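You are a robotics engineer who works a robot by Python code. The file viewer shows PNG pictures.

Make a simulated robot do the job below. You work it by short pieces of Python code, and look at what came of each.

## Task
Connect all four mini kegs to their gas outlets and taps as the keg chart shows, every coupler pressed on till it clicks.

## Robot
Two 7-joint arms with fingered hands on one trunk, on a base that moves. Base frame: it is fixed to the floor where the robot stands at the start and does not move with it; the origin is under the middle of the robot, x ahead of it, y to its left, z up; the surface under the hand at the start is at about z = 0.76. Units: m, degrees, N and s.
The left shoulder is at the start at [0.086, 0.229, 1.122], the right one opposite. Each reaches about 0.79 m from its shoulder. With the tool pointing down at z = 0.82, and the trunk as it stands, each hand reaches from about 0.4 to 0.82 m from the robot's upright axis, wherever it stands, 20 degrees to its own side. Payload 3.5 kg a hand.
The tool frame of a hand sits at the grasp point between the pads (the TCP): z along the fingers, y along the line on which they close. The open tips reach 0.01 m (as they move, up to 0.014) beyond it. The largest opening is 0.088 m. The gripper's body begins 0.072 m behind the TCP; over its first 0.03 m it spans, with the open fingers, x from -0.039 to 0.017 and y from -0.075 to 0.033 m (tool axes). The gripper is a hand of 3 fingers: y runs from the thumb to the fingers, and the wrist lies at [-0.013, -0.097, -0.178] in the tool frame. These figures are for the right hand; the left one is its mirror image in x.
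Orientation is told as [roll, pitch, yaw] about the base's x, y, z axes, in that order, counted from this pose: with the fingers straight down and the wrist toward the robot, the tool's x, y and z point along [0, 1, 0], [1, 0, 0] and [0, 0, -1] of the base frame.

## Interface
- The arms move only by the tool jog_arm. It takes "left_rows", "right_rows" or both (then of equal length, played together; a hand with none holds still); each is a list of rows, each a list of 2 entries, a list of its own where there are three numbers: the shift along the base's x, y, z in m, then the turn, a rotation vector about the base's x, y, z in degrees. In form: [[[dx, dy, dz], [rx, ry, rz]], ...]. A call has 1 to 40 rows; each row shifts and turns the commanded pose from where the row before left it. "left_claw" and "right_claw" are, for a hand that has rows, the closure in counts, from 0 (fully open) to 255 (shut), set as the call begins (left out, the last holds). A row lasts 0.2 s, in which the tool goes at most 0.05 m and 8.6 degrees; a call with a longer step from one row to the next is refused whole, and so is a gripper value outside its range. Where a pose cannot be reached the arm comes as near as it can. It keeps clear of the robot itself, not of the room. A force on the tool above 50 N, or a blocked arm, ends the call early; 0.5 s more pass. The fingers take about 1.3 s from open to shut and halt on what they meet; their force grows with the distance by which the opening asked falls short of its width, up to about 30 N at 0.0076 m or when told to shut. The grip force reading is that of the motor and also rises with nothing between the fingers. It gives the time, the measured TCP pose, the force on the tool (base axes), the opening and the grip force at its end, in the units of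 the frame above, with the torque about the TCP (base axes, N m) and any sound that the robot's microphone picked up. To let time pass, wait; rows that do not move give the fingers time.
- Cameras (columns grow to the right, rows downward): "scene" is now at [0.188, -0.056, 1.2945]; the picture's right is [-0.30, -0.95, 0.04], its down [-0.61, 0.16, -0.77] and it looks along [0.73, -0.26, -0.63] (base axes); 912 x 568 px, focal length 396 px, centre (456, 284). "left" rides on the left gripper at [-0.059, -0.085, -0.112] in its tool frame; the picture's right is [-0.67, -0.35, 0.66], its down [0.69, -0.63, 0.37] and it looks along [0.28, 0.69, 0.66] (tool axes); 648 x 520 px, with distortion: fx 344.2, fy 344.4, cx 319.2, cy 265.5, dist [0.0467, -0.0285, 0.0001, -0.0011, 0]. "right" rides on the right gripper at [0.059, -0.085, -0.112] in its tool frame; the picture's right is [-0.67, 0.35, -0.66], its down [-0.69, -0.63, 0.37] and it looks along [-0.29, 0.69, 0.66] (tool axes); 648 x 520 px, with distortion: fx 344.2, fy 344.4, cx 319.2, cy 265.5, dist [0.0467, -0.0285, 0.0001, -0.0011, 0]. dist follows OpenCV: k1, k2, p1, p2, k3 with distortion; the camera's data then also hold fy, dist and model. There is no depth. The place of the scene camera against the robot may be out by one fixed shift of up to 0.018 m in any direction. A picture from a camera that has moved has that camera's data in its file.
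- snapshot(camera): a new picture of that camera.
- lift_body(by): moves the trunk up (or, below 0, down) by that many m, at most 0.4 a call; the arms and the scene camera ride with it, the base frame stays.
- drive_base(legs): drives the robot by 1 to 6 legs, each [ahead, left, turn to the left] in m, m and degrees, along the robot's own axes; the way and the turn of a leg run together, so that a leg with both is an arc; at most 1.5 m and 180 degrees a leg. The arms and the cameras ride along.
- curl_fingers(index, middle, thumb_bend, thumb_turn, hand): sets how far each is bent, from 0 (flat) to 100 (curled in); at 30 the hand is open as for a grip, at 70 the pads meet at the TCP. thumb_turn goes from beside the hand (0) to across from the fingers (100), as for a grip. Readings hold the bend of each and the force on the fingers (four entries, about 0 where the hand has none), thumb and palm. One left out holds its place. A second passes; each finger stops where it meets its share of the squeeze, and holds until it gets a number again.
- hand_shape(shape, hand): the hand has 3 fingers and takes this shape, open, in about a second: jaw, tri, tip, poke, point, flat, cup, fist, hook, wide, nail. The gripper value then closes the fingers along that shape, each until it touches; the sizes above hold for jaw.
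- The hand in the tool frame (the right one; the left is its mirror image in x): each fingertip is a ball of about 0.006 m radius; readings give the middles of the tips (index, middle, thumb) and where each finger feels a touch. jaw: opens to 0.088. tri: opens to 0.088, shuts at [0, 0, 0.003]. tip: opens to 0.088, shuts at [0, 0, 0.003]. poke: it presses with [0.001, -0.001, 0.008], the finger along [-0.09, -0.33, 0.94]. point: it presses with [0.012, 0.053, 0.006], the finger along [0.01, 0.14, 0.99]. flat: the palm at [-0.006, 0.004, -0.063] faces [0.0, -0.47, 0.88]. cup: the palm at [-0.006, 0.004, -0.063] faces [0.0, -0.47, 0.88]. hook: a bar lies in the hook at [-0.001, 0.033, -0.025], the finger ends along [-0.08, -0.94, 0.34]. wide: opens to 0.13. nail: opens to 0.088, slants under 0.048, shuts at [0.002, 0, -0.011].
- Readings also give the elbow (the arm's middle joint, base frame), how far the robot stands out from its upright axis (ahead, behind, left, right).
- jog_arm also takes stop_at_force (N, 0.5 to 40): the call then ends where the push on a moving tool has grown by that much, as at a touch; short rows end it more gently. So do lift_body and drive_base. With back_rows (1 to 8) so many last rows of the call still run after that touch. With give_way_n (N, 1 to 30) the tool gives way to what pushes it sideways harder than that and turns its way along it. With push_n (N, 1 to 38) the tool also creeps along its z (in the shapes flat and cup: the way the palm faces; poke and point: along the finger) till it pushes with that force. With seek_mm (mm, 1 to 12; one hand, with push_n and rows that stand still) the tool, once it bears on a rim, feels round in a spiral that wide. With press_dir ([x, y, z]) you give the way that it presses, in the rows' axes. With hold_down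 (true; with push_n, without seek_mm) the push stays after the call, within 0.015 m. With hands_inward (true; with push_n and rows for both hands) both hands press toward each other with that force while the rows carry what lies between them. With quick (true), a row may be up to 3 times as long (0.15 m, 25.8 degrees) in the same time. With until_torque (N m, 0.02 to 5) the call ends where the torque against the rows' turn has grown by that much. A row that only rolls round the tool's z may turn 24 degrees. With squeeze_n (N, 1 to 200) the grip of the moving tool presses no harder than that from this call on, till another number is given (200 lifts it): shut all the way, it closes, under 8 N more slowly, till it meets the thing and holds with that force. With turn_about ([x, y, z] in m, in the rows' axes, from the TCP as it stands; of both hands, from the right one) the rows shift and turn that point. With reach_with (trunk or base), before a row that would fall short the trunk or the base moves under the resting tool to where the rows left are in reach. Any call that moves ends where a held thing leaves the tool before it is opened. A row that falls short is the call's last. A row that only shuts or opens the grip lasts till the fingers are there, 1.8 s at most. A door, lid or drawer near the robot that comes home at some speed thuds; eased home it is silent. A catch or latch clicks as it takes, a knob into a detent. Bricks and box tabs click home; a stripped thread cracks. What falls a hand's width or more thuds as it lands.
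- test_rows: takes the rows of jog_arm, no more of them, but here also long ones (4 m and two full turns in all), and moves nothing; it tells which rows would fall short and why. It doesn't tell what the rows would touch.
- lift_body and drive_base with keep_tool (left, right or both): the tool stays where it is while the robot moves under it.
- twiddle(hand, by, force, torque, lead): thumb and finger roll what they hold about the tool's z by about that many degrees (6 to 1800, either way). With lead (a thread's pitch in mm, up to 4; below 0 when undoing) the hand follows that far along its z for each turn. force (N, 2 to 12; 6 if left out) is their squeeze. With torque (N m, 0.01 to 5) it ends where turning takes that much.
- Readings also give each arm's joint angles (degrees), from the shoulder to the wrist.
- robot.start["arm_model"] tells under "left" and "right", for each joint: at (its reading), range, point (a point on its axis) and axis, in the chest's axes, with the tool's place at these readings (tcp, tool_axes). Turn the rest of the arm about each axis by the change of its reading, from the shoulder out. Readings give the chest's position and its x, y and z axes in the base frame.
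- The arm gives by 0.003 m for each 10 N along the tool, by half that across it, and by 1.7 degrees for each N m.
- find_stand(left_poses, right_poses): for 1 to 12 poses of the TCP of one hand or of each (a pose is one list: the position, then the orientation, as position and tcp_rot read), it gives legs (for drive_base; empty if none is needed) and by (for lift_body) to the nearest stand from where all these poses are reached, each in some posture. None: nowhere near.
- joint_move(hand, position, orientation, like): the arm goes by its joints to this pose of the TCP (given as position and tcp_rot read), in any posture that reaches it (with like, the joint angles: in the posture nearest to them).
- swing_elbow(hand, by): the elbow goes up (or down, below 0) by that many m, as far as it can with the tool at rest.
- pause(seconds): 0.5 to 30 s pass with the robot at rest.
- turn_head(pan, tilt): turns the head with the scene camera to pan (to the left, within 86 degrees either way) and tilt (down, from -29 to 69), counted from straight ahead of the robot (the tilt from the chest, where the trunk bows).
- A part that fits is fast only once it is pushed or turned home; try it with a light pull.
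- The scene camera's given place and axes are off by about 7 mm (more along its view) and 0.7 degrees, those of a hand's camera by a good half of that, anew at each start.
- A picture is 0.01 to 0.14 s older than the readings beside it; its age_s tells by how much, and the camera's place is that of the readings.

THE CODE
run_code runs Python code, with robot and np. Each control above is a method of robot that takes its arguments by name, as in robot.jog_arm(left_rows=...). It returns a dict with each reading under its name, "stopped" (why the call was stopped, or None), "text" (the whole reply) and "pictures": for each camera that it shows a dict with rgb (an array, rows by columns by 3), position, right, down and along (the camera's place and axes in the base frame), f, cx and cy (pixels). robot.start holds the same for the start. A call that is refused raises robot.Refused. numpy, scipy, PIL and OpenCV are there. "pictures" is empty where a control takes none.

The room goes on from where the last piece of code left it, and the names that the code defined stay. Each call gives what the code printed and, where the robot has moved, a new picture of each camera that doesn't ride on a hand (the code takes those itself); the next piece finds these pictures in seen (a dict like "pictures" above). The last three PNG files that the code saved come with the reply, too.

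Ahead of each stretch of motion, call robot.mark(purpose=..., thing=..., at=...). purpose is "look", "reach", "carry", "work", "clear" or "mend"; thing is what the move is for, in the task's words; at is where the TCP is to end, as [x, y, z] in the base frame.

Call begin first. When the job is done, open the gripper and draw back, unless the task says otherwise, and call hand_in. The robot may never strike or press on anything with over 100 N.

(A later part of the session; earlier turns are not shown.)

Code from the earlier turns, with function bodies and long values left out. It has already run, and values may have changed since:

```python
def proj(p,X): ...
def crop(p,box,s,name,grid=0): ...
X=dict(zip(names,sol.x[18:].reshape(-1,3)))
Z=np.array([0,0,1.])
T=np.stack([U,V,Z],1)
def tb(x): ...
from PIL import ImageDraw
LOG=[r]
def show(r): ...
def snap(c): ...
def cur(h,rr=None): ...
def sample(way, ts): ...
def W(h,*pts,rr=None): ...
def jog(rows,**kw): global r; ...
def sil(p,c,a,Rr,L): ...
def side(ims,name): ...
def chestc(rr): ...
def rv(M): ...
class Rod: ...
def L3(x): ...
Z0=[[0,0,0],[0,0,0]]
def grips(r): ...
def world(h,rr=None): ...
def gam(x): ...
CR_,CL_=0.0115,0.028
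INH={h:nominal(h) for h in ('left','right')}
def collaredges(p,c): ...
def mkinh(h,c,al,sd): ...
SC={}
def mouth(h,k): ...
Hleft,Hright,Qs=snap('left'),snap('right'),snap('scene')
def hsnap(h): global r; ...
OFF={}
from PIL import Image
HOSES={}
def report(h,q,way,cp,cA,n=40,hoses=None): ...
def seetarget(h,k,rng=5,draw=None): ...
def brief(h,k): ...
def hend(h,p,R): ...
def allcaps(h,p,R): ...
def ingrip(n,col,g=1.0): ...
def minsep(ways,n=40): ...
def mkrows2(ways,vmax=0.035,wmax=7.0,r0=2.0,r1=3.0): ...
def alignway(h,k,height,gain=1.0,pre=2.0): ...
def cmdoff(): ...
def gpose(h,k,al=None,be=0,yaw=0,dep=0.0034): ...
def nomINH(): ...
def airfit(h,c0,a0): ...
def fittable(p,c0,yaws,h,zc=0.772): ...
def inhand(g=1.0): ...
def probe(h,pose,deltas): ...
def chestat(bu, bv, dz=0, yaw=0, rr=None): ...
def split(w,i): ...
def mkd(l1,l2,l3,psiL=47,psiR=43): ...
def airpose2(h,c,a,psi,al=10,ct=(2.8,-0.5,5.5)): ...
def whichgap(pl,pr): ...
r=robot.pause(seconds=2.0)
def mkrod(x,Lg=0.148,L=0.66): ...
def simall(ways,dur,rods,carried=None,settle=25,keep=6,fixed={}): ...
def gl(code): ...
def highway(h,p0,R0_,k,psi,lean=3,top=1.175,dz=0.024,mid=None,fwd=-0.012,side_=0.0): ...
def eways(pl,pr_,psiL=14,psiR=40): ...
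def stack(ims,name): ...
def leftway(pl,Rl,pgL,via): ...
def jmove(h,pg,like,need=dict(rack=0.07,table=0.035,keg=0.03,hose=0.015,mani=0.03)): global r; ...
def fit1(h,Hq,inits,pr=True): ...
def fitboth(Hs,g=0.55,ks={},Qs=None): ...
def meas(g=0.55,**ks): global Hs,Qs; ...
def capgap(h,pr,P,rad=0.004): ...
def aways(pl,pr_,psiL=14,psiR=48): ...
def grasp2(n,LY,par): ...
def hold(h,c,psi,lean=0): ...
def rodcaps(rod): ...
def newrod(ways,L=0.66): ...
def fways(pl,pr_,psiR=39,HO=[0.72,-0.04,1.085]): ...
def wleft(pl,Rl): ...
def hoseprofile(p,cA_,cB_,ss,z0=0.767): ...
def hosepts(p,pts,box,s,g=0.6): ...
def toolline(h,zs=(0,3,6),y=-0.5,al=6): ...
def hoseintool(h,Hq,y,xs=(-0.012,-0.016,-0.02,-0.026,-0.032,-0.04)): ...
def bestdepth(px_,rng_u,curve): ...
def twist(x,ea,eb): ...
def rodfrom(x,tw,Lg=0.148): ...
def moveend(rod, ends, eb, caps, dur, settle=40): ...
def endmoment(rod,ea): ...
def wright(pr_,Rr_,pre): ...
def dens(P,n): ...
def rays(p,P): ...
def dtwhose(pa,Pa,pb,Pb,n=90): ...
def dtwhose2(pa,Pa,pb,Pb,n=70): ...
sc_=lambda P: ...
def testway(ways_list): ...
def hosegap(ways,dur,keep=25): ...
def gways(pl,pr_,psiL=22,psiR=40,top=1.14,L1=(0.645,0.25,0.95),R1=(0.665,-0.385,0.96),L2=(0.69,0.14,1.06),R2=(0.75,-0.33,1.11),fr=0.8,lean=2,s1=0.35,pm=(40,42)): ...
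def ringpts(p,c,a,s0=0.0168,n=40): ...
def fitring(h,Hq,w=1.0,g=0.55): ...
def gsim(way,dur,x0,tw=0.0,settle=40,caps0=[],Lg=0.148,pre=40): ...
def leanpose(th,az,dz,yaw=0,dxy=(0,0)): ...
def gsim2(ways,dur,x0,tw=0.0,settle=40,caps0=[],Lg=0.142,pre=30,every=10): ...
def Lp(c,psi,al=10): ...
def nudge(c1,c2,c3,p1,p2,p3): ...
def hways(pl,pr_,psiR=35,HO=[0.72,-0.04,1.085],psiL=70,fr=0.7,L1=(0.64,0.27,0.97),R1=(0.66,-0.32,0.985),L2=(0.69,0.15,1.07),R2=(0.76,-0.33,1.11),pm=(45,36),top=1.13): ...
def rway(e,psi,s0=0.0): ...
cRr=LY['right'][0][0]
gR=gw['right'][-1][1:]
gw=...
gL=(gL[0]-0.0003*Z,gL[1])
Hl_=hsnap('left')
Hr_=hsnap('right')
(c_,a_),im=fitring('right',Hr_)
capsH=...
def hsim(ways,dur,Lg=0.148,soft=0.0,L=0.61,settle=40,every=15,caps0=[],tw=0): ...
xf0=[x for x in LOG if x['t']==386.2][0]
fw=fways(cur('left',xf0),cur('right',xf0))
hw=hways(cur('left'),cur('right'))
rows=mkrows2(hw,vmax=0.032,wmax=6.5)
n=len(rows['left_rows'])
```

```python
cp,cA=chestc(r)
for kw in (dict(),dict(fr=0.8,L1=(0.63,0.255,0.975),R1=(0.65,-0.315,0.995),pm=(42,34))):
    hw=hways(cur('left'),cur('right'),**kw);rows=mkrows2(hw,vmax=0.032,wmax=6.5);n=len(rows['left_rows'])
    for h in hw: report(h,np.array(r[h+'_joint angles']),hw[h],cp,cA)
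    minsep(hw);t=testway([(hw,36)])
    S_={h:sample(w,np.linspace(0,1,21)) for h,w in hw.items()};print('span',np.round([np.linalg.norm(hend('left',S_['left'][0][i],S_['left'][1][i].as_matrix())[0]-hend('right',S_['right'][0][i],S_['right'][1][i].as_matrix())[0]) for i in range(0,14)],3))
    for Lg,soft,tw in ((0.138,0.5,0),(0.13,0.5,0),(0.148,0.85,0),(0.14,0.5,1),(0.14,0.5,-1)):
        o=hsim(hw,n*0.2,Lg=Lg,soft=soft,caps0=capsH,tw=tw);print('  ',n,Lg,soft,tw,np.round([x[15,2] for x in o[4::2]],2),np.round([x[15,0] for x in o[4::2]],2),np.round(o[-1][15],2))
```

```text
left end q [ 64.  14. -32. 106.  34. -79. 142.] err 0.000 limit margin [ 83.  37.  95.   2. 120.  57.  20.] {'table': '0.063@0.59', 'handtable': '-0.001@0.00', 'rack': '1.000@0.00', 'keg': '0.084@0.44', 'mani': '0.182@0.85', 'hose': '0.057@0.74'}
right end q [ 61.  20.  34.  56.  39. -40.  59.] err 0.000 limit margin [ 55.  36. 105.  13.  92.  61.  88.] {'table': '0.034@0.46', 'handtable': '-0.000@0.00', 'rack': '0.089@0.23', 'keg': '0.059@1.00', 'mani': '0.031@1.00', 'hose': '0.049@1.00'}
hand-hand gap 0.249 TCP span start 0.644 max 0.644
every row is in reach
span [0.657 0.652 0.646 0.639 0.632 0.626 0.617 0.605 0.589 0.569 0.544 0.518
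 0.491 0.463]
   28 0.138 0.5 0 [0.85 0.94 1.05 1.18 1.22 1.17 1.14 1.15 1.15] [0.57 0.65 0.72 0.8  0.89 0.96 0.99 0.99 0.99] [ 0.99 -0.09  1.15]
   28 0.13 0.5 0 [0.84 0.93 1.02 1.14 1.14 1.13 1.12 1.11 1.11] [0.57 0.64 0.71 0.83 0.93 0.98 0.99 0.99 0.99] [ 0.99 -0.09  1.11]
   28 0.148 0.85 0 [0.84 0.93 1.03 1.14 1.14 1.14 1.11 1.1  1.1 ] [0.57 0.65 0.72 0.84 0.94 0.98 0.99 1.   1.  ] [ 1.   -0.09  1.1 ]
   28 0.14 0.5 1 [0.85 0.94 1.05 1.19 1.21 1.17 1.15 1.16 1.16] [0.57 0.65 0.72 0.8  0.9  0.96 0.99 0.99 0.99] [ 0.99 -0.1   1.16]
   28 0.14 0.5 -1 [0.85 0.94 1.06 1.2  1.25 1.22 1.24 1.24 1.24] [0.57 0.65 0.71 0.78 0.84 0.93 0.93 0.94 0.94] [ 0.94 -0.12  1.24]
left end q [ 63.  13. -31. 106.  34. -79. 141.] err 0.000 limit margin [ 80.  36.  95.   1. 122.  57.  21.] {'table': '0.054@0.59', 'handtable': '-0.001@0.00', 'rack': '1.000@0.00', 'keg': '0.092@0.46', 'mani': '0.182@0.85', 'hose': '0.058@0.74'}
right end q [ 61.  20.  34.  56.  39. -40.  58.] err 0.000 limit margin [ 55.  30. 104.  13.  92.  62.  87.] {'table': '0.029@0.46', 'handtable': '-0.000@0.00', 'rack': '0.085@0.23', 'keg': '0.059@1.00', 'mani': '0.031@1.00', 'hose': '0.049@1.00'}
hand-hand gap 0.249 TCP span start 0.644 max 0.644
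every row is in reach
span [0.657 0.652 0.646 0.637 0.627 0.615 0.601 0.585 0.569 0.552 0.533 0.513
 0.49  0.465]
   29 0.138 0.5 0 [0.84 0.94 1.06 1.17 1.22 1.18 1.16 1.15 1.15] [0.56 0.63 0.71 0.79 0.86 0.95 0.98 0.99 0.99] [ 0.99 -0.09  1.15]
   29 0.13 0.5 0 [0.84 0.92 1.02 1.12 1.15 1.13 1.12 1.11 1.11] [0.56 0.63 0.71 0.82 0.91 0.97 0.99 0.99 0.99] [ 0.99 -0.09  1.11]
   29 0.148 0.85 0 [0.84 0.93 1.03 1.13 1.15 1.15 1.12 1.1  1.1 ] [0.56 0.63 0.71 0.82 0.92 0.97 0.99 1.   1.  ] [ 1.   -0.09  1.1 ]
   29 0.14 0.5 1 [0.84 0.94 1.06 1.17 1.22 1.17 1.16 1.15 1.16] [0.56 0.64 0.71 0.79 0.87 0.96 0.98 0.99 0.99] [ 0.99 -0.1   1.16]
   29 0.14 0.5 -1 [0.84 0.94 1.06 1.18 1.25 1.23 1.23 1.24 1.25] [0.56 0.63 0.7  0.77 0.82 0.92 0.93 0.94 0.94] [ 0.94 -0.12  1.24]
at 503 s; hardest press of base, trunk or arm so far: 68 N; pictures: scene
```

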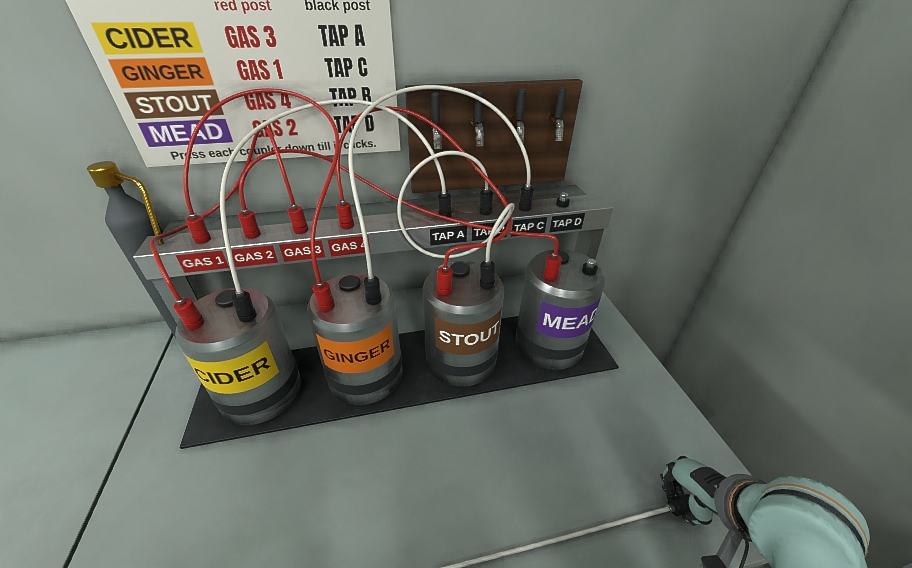

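```python
INH['left']=mkinh('left',[1,-4.3,4.6],9,0)
for soft in (0,0.5):
    fw=fways(cur('left',xf0),cur('right',xf0));o=hsim(fw,5.6,soft=soft);print('f',soft,np.round([x[15,2] for x in o[::2]],2),np.round(o[-1][15],2))
for kw in (dict(),dict(fr=0.8,L1=(0.63,0.235,0.975),R1=(0.65,-0.315,0.995),L2=(0.68,0.14,1.07),pm=(42,34))):
    hw=hways(cur('left'),cur('right'),**kw);rows=mkrows2(hw,vmax=0.032,wmax=6.5);n=len(rows['left_rows'])
    for h in hw: report(h,np.array(r[h+'_joint angles']),hw[h],cp,cA)
    minsep(hw);t=testway([(hw,36)])
    S_={h:sample(w,np.linspace(0,1,21)) for h,w in hw.items()};print('span',np.round([np.linalg.norm(hend('left',S_['left'][0][i],S_['left'][1][i].as_matrix())[0]-hend('right',S_['right'][0][i],S_['right'][1][i].as_matrix())[0]) for i in range(0,14)],3))
    for Lg,soft,tw in ((0.148,0.3,0),(0.138,0.5,0),(0.148,0.85,0),(0.14,0.5,1),(0.14,0.5,-1)):
        o=hsim(hw,n*0.2,Lg=Lg,soft=soft,caps0=capsH,tw=tw);print('  ',n,Lg,soft,tw,np.round([x[15,2] for x in o[4::2]],2),np.round([x[15,0] for x in o[4::2]],2),np.round(o[-1][15],2))
```

```text
f 0 [0.76 0.76 0.83 0.98 1.21 1.3  1.31 1.3  1.31 1.32 1.32] [ 0.87 -0.08  1.32]
f 0.5 [0.76 0.76 0.82 0.94 1.17 1.29 1.28 1.24 1.24 1.24 1.24] [0.95 0.02 1.24]
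left end q [ 55.  15. -36. 105.  21. -64. 139.] err 0.000 limit margin [ 82.  37.  95.   2. 122.  58.  25.] {'table': '0.052@0.62', 'handtable': '-0.001@0.00', 'rack': '1.000@0.00', 'keg': '0.084@0.44', 'mani': '0.168@1.00', 'hose': '0.059@0.74'}
right end q [ 61.  20.  34.  56.  39. -40.  59.] err 0.000 limit margin [ 55.  36. 105.  13.  92.  61.  88.] {'table': '0.034@0.46', 'handtable': '-0.000@0.00', 'rack': '0.089@0.23', 'keg': '0.059@1.00', 'mani': '0.031@1.00', 'hose': '0.049@1.00'}
hand-hand gap 0.248 TCP span start 0.644 max 0.644
every row is in reach
span [0.605 0.6   0.594 0.587 0.583 0.58  0.577 0.571 0.561 0.544 0.524 0.502
 0.479 0.451]
   28 0.148 0.3 0 [0.82 0.97 1.12 1.25 1.3  1.29 1.29 1.29 1.29] [0.59 0.69 0.74 0.75 0.82 0.89 0.89 0.87 0.87] [ 0.87 -0.17  1.29]
   28 0.138 0.5 0 [0.81 0.93 1.06 1.21 1.24 1.19 1.19 1.18 1.18] [0.59 0.68 0.76 0.82 0.91 0.97 0.98 0.98 0.98] [ 0.98 -0.1   1.18]
   28 0.148 0.85 0 [0.81 0.92 1.02 1.15 1.15 1.15 1.13 1.13 1.13] [0.58 0.67 0.75 0.86 0.95 0.99 1.   1.   1.  ] [ 1.   -0.09  1.13]
   28 0.14 0.5 1 [0.81 0.93 1.07 1.21 1.24 1.19 1.19 1.18 1.18] [0.59 0.68 0.76 0.82 0.91 0.97 0.98 0.98 0.98] [ 0.98 -0.1   1.18]
   28 0.14 0.5 -1 [0.81 0.93 1.07 1.22 1.28 1.22 1.21 1.21 1.21] [0.58 0.68 0.76 0.8  0.87 0.95 0.96 0.96 0.97] [ 0.97 -0.1   1.21]
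left end q [ 54.  14. -35. 105.  21. -64. 138.] err 0.000 limit margin [ 80.  36.  95.   1. 123.  58.  24.] {'table': '0.042@0.59', 'handtable': '-0.001@0.00', 'rack': '1.000@0.00', 'keg': '0.096@0.44', 'mani': '0.168@1.00', 'hose': '0.063@0.87'}
right end q [ 61.  20.  34.  56.  39. -40.  58.] err 0.000 limit margin [ 55.  30. 104.  13.  92.  62.  87.] {'table': '0.029@0.46', 'handtable': '-0.000@0.00', 'rack': '0.085@0.23', 'keg': '0.059@1.00', 'mani': '0.031@1.00', 'hose': '0.049@1.00'}
hand-hand gap 0.248 TCP span start 0.644 max 0.644
every row is in reach
span [0.605 0.601 0.594 0.585 0.574 0.562 0.55  0.538 0.526 0.512 0.5   0.487
 0.471 0.447]
   29 0.148 0.3 0 [0.81 0.96 1.14 1.24 1.29 1.3  1.29 1.29 1.29] [0.59 0.7  0.72 0.75 0.8  0.88 0.89 0.88 0.87] [ 0.86 -0.17  1.29]
   29 0.138 0.5 0 [0.8  0.91 1.08 1.19 1.24 1.2  1.19 1.18 1.18] [0.58 0.68 0.77 0.82 0.89 0.96 0.98 0.98 0.98] [ 0.98 -0.1   1.18]
   29 0.148 0.85 0 [0.8  0.9  1.03 1.13 1.16 1.15 1.13 1.13 1.13] [0.58 0.66 0.77 0.84 0.93 0.98 0.99 1.   1.  ] [ 1.   -0.09  1.13]
   29 0.14 0.5 1 [0.8  0.91 1.09 1.2  1.25 1.19 1.19 1.18 1.18] [0.59 0.68 0.76 0.81 0.89 0.97 0.98 0.98 0.98] [ 0.98 -0.1   1.18]
   29 0.14 0.5 -1 [0.8  0.91 1.1  1.21 1.27 1.23 1.21 1.21 1.21] [0.58 0.68 0.76 0.8  0.85 0.94 0.96 0.96 0.97] [ 0.97 -0.1   1.21]
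at 503 s; hardest press of base, trunk or arm so far: 68 N; pictures: scene
```

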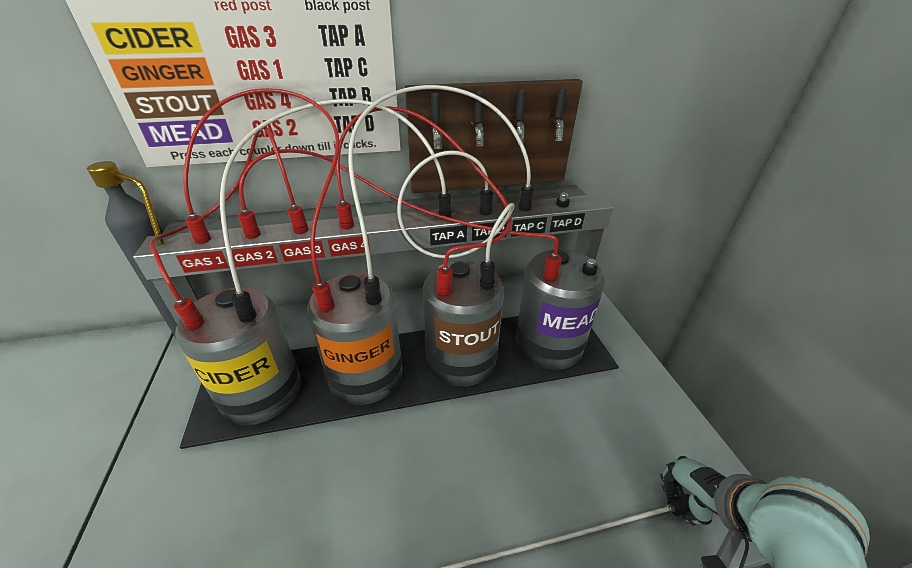

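```python
hw=hways(cur('left'),cur('right'),fr=0.75,L1=(0.628,0.245,0.985),R1=(0.648,-0.315,1.003),L2=(0.675,0.145,1.08),R2=(0.745,-0.33,1.12),pm=(43,35))
for h in hw: report(h,np.array(r[h+'_joint angles']),hw[h],cp,cA)
rows=mkrows2(hw,vmax=0.032,wmax=6.5);t=robot.test_rows(**rows);print(len(rows['left_rows']),t['text'][:60]);assert t['text'].startswith('every')
robot.mark(purpose='carry',thing='Mead tap line to TAP D',at=L3(hw['right'][-1][1]))
jog(rows);show(r);grips(r)
Hr_=hsnap('right');Hl_=hsnap('left');Qs=snap('scene');INHl=INH['left']
(c_,a_),im=fitring('right',Hr_);INH['right']=(c_,a_);mouth('right','TD');print('tilt',np.round(np.degrees(tb(world('right')[1])[:2]),1));dR=seetarget('right','TD',draw='c.png')
def scenecheck(h,k,Qs):
    u,v=proj(Qs,X[k+'c']+0.02*Z)[0].astype(int);box=(u-35,v-35,u+35,v+30);im=crop((255*(Qs['rgb']/255.)**0.65).astype(np.uint8),box,10,'/tmp/t.jpg',10);d=ImageDraw.Draw(im)
    hh=(sil(Qs,*world(h),CR_,CL_)-box[:2]+.5)*10;d.line([tuple(x) for x in np.vstack([hh,hh[:1]])],fill='yellow')
    for x,y in (collaredges(Qs,X[k+'c'])[0]-box[:2]+.5)*10: d.ellipse([x-1.2,y-1.2,x+1.2,y+1.2],fill='cyan')
    return im
side([im,scenecheck('right','TD',Qs)],'a.png');side([Image.fromarray(Hl_['rgb']),Image.fromarray(Hr_['rgb'])],'b.png')
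```

```text
left end q [ 56.  16. -37. 105.  21. -64. 141.] err 0.000 limit margin [ 81.  38.  95.   1. 123.  58.  22.] {'table': '0.050@0.59', 'handtable': '-0.001@0.00', 'rack': '1.000@0.00', 'keg': '0.101@0.41', 'mani': '0.168@1.00', 'hose': '0.062@0.87'}
right end q [ 61.  21.  33.  56.  39. -40.  60.] err 0.000 limit margin [ 55.  35. 105.  13.  91.  61.  83.] {'table': '0.034@0.46', 'handtable': '-0.000@0.00', 'rack': '0.087@0.23', 'keg': '0.059@1.00', 'mani': '0.031@1.00', 'hose': '0.049@1.00'}
28 every row is in reach
left fingertips at the last pose, as n
t 508.6 stopped None
left uvz [ 0.724  -0.0321  1.0826] rot [-80.6, 1.5, 2.5] F [-0.2  0.2 -0.1] open 0.0 grip 4.4 elbow [0.441 0.337 0.962] q [53.7, 14.3, -35.2, 105.8, 19.8, -63.3, 138.4]
right uvz [ 0.9445 -0.3206  1.0543] rot [80.7, 0.7, -72.6] F [-0.4 -0.5 -0.8] open 0.0166 grip 20.0 elbow [ 0.468 -0.221  1.007] q [60.9, 20.0, 34.1, 56.9, 38.9, -40.8, 59.0]
   left joints allow a turn about the tool's z of: [330.0, -60.0]
   right joints allow a turn about the tool's z of: [50.0, -10.0]
   trunk travel left (down, up): [-0.228, 0.226]
   robot x, y, heading: [0.1597, 0.0372, -17.5]
   stands out: [0.822, 0.257, 0.306, 0.482]
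   chest position: [0.1865, 0.0082, 1.1527]
   hardest press of base, trunk or arm so far: 68 N
   stops so far: 3
left open 0.0 ff [0.1, 0.1, 0.1, 0.1, 0.0, 0.1] tips [[-0.0059, 0.0039, 0.0042], [0.0093, 0.0001, 0.0048], [-0.0013, -0.0115, 0.0037]] touch None
right open 0.0166 ff [11.6, 6.2, 0.0, 0.0, 17.7, 0.0] tips [[0.0042, 0.013, 0.0031], [-0.0103, 0.012, 0.0031], [0.0003, -0.0161, 0.0017]] touch [[0.0042, 0.0098, 0.0031], [-0.0104, 0.0103, 0.0034], [0.0004, -0.0123, 0.0022]]
right settled - reading mm [ 0.   0.4 -0.4] deg 0.06
left settled - reading mm [1.8 1.3 0.8] deg 0.25
   right -131.5 [-3.3 -0.9  1.8  8.2 -0.2] [1.158e+02 1.590e+01 1.000e-01]
   right -131.4 [-3.1 -0.9  1.7  8.6 -0.2] [1.156e+02 1.590e+01 1.000e-01]
   right -131.4 [-3.1 -1.   1.7  8.6 -0.2] [115.6  15.9   0. ]
   right -131.4 [-3.1 -0.9  1.7  8.6 -0.2] [1.156e+02 1.590e+01 1.000e-01]
   right -131.4 [-3.1 -1.   1.6  8.6 -0.2] [115.6  15.9   0. ]
right TD mouth - collar top, mm [ 1.  -0.6 15.6]
tilt [1.2 0.3]
TD seen off by du,dv mm [-1.6  0. ] px (np.float64(1.75), np.float64(1.75)) pts 18 score 21
at 509 s; hardest press of base, trunk or arm so far: 68 N; pictures: scene, c.png, a.png, b.png
```

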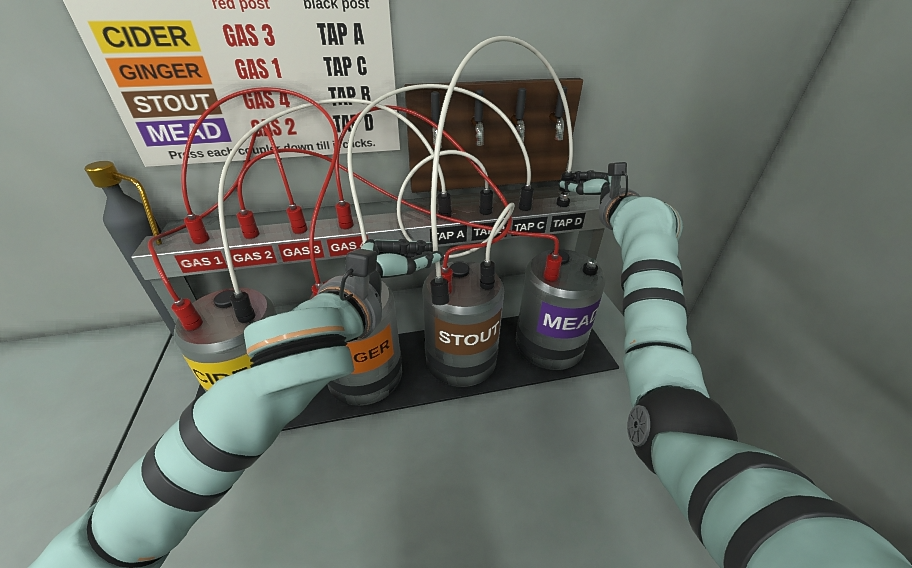

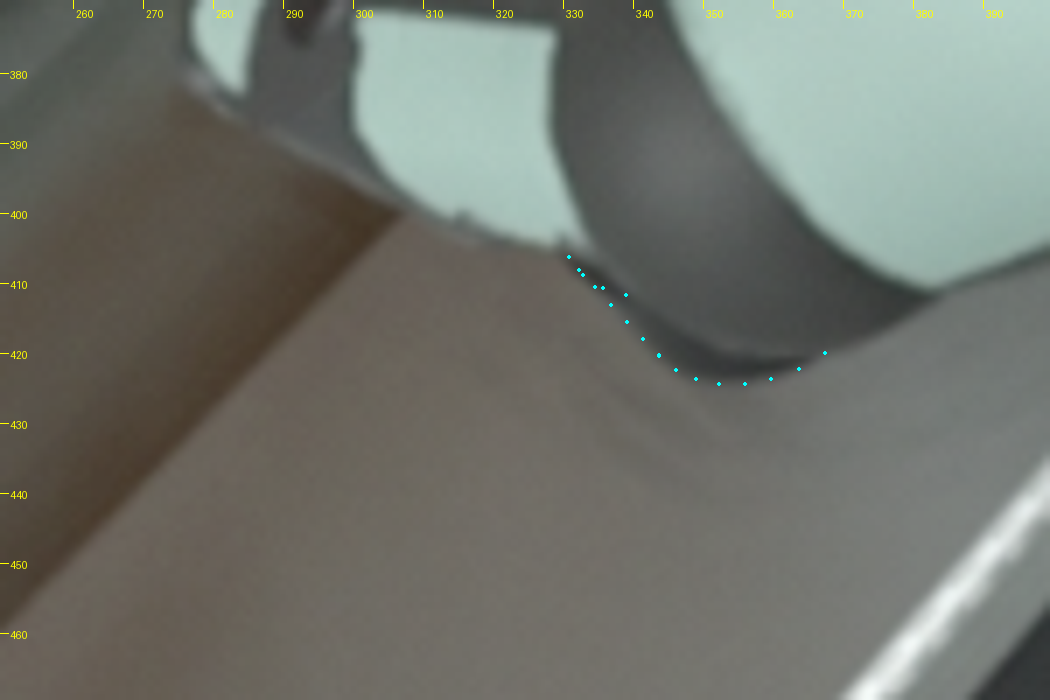

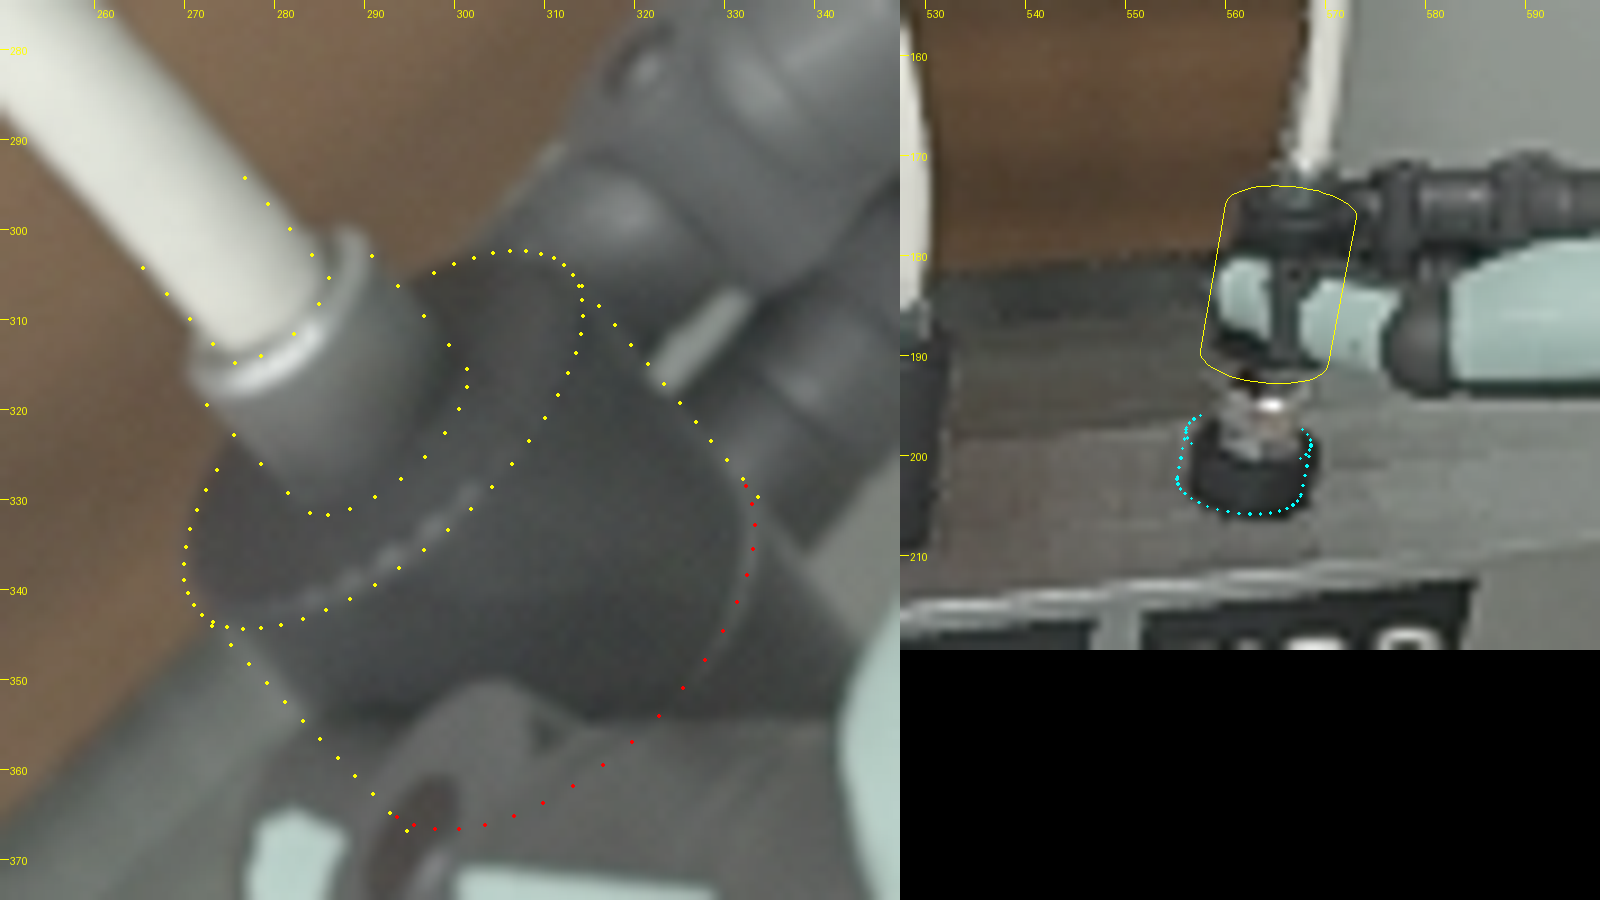

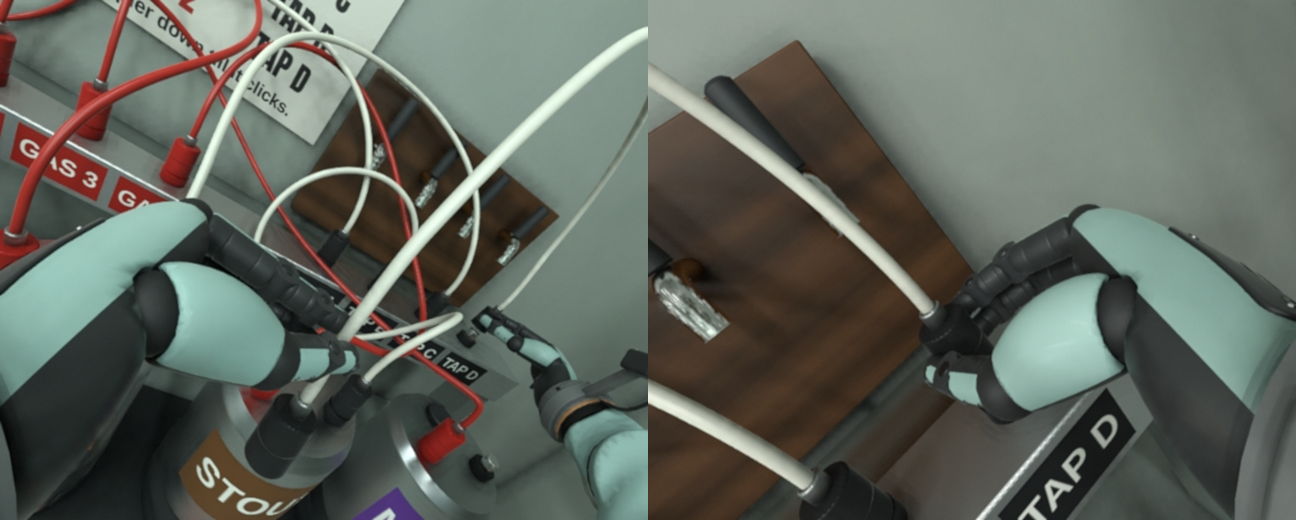

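```python
o=cmdoff();Hl_=hsnap('left');Hr_=hsnap('right');Qs=snap('scene')
print(hoseintool('left',Hl_,-0.0043));print(LOG[-1]['text'][:700])
u,v=proj(Qs,cur('left')[0])[0].astype(int)
side([crop((255*(Hl_['rgb']/255.)**0.7).astype(np.uint8),(240,280,400,490),4.5,'/tmp/t.jpg',20),crop((255*(Qs['rgb']/255.)**0.7).astype(np.uint8),(u-45,v-40,u+35,v+60),9.4,'/tmp/t.jpg',10)],'a.png')
mouth('right','TD')
```

```text
left aim - actual mm [-2.7 -2.7  1.6]
right aim - actual mm [-2.1 -1.7  7.8]
left settled - reading mm [-0. -0. -0.] deg 0.04
right settled - reading mm [-1.5  0.5  3.3] deg 0.11
[[-12.   18.6   6.4]
 [-16.    1.2  12. ]
 [-20.   -0.4   9.2]
 [-26.   -2.9   9. ]
 [-32.   -5.1   9. ]
 [-40.   -8.2   7.6]]
t: 508.6
left_position: [0.68, -0.2507, 1.0826]
left_tcp_rot: [-80.6, 1.5, 2.5]
left_ft_force: [-0.1, 0.2, -0.1]
left_moment: [0.02, 0.0, 0.0]
left_opening: 0.0
left_finger_force: 4.4
left_shape: jaw
left_bend: [67.0, 71.0, 70.0, 100.0]
left_finger forces: [0.1, 0.1, 0.1, 0.1, 0.0, 0.1]
left_fingertips: [[-0.0059, 0.0039, 0.0042], [0.0093, 0.0001, 0.0048], [-0.0013, -0.0115, 0.0037]]
left_joint angles: [53.7, 14.3, -35.2, 105.8, 19.8, -63.3, 138.4]
left_elbow: [0.523, 0.1871, 0.9615]
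right_position: [0.8023, -0.5926, 1.0543]
right_tcp_rot: [80.7, 0.7, -72.6]
right_ft_force: [-0.5, -0.4, -0.8]
right_moment: [0.01, 0.04, 0.02]
right_opening: 0.0166
right_finger_force: 20.0
right_shape: jaw
rig
right TD mouth - collar top, mm [-0.5 -0.  18.8]
at 510 s; hardest press of base, trunk or arm so far: 68 N; pictures: scene, a.png
```

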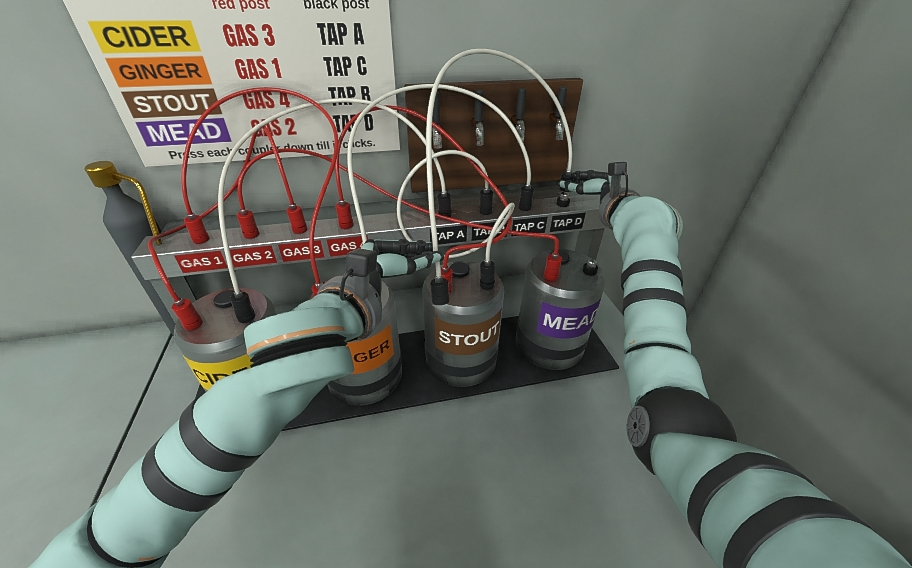

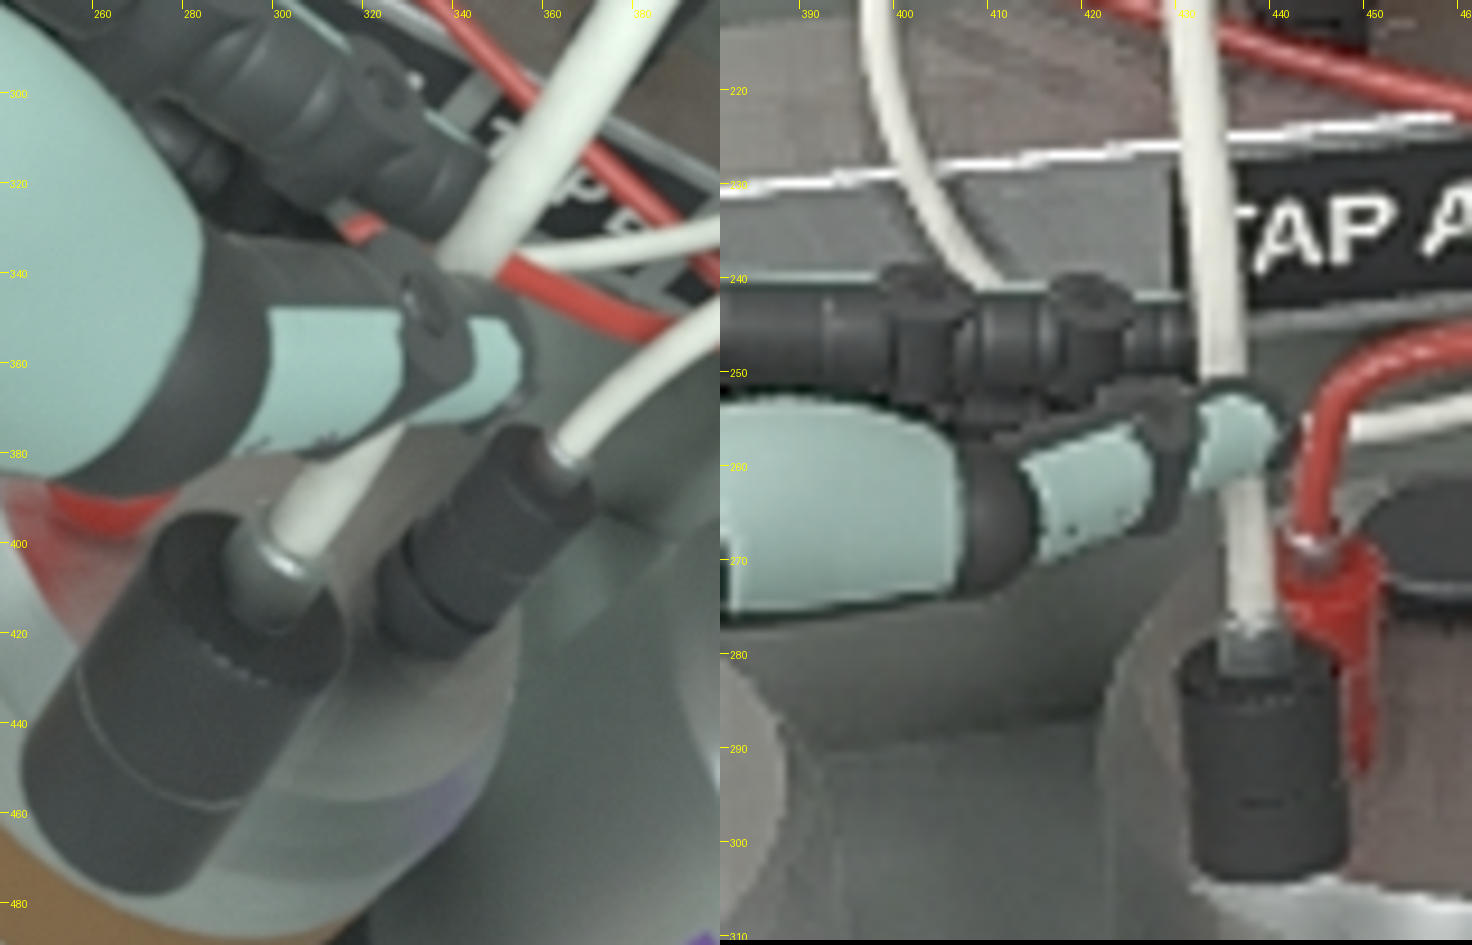

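```python
Hr_=hsnap('right');Qs=snap('scene');o=cmdoff()
(c_,a_),im=fitring('right',Hr_);INH['right']=(c_,a_);mouth('right','TD');print('tilt',np.round(np.degrees(tb(world('right')[1])[:2]),1));dR=seetarget('right','TD',draw='c.png')
side([im,scenecheck('right','TD',Qs)],'a.png')
```

```text
right settled - reading mm [0. 0. 0.] deg 0.00
left aim - actual mm [-2.6 -2.7  1.6]
right aim - actual mm [-0.6 -2.2  4.5]
   right -130.9 [-3.3 -0.9  1.8  7.8 -0.3] [1.153e+02 1.580e+01 1.000e-01]
   right -130.9 [-3.3 -0.9  1.8  7.8 -0.3] [1.153e+02 1.580e+01 1.000e-01]
   right -130.9 [-3.3 -0.9  1.8  7.8 -0.3] [1.153e+02 1.580e+01 1.000e-01]
   right -130.9 [-3.3 -0.9  1.8  7.8 -0.3] [1.154e+02 1.570e+01 1.000e-01]
   right -130.9 [-3.3 -0.9  1.8  7.8 -0.3] [1.153e+02 1.580e+01 1.000e-01]
right TD mouth - collar top, mm [-0.5 -0.1 18.9]
tilt [1.4 0.7]
TD seen off by du,dv mm [-0.9  0.7] px (np.float64(0.0), np.float64(2.0)) pts 19 score 23
at 510 s; hardest press of base, trunk or arm so far: 68 N; pictures: scene, c.png, a.png
```

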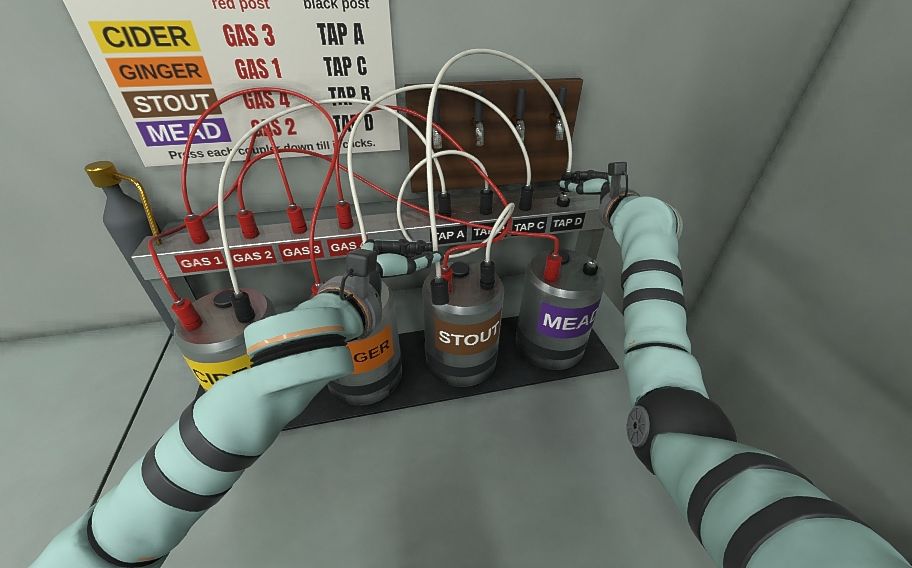

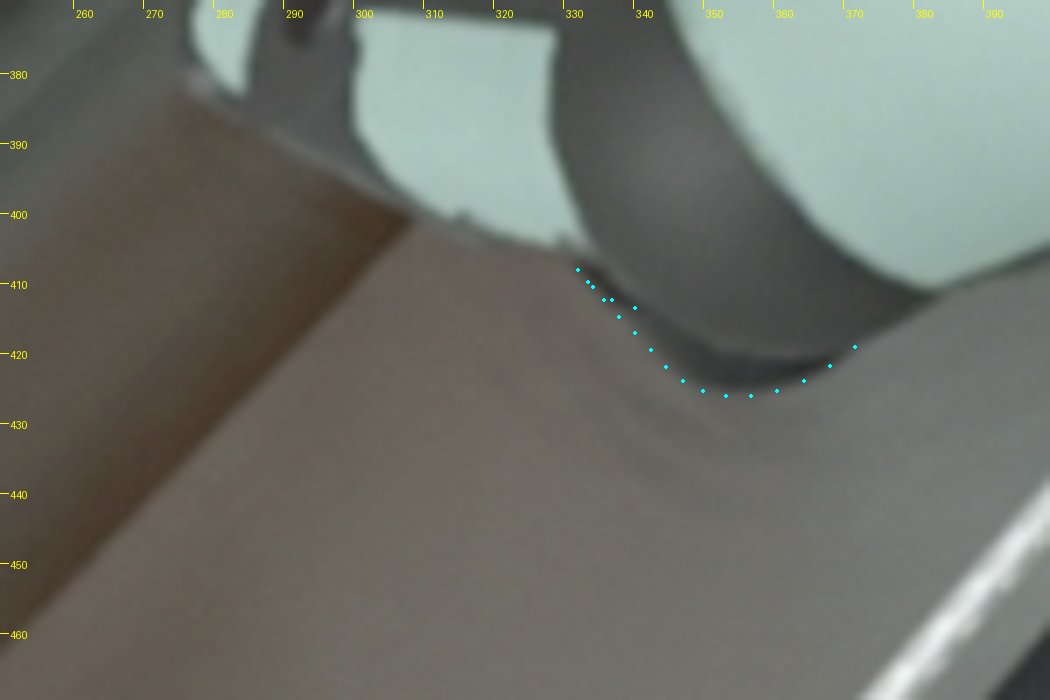

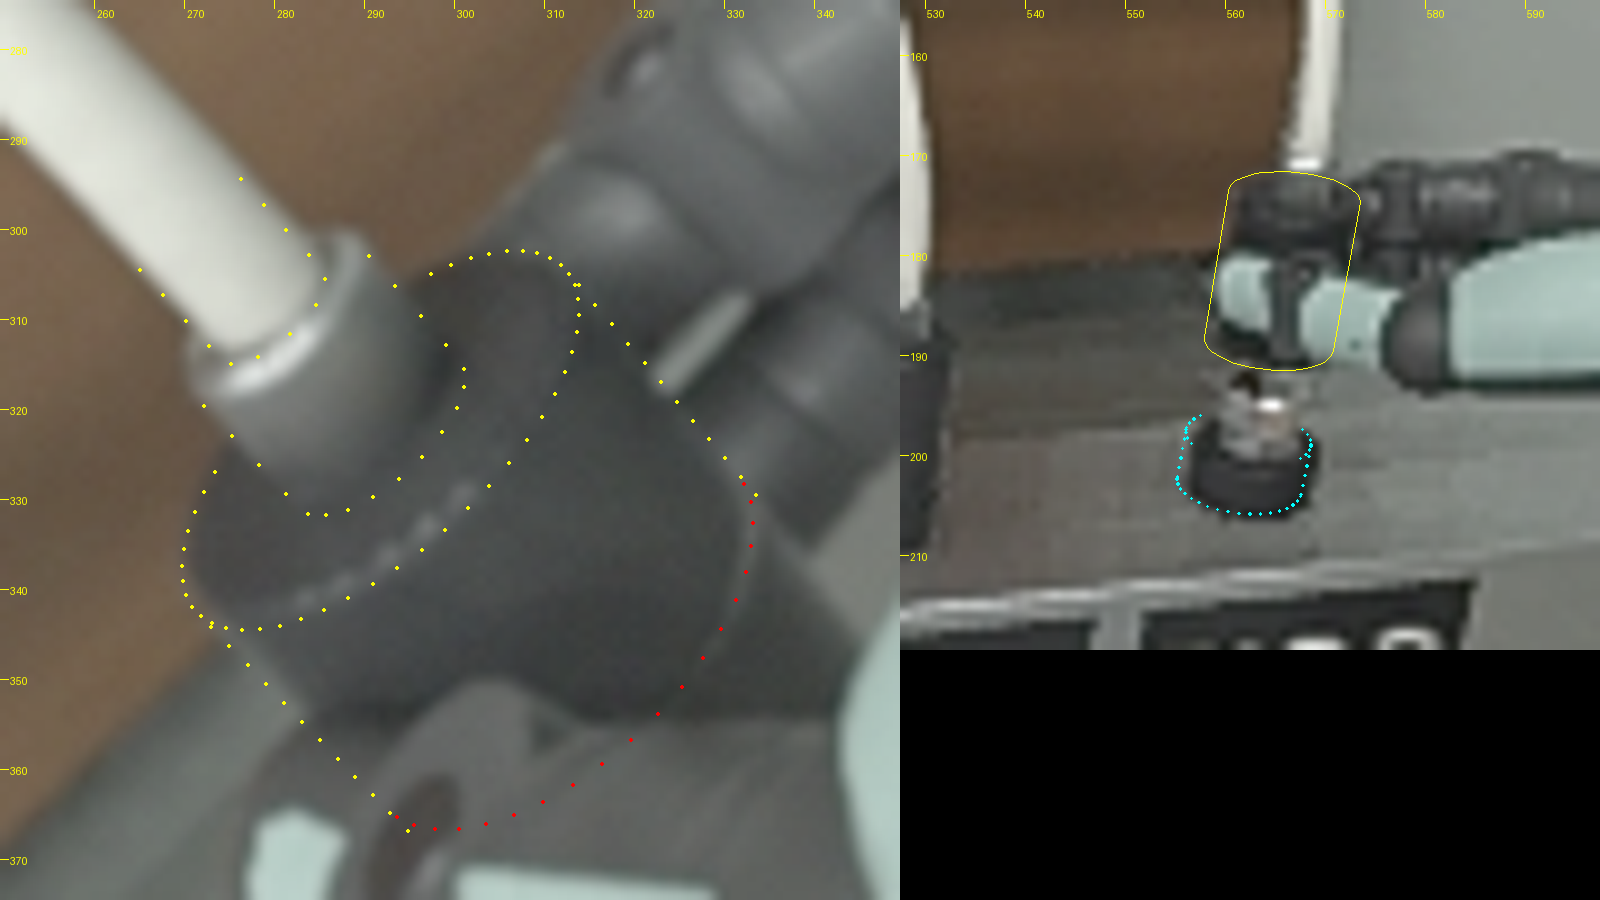

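```python
OFF['TD']=np.array([-0.0014,0.0003])
w=alignway('right','TD',0.0165,0.6);d=w[1][1]-w[0][1];rt=np.degrees(rv(w[1][2]@w[0][2].T));print(tb(d)*1000,tb(rt))
rr=[[L3(d*a),L3(rt*a)] for a in (.5,.5)]+[[[0,0,-0.0008],[0,0,0]]]+[[[0,0,-0.0014],[0,0,0]]]*11
robot.mark(purpose='work',thing='black coupler onto TAP D',at=L3(w[1][1]-0.0165*Z))
jog({'right_rows':rr},stop_at_force=6);brief('right','TD');grips(r);print(r['left_finger_force']);o=cmdoff()
Hr_=hsnap('right');Qs=snap('scene');(c_,a_),im=fitring('right',Hr_);INH['right']=(c_,a_);mouth('right','TD');print('tilt',np.round(np.degrees(tb(world('right')[1])[:2]),1))
side([im,scenecheck('right','TD',Qs)],'a.png')
```

```text
[-1.38478258  0.57694239 -2.37822577] [-0.55110892 -1.52778578  0.03258332]
right TD mouth - collar top, mm [-0.1 -1.1  1.8]
   stopped None F [ 0.1 -1.9  2. ] open 0.0162 [] touch [[0.0065, 0.0117, 0.0031], [-0.0096, 0.0097, 0.0038], [0.0023, -0.0119, 0.0012]]
left open 0.0 ff [0.0, 0.1, 0.1, 0.1, 0.0, 0.0] tips [[-0.0059, 0.0039, 0.0042], [0.0093, 0.0001, 0.0048], [-0.0013, -0.0115, 0.0037]] touch None
right open 0.0162 ff [12.6, 7.1, 0.0, 0.0, 19.0, 0.0] tips [[0.0068, 0.0129, 0.0031], [-0.0096, 0.0134, 0.0015], [0.0016, -0.0161, 0.0012]] touch [[0.0065, 0.0117, 0.0031], [-0.0096, 0.0097, 0.0038], [0.0023, -0.0119, 0.0012]]
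4.4
left aim - actual mm [-1.2  0.3  2.3]
right aim - actual mm [-1.7 -0.4  2. ]
right settled - reading mm [-1.7  1.   2.1] deg 0.01
   right -125.4 [-0.9 -0.7  1.4  4.8  5.3] [119.1   7.3   0.5]
   right -125.1 [-1.5 -0.9  2.2  7.7  4.2] [116.   10.4   0.7]
   right -124.9 [-1.3 -1.1  1.8  4.7  7.4] [120.    6.5   0.8]
   right -124.8 [-1.5 -0.8  2.1  7.3  3.9] [116.6   9.4   0.6]
   right -124.6 [-1.3 -0.7  2.1  7.3  3.5] [117.3   8.7   0.7]
right TD mouth - collar top, mm [-3.3  0.4  6.4]
tilt [ 4.7 -1.2]
at 514 s; hardest press of base, trunk or arm so far: 68 N; pictures: scene, a.png
```

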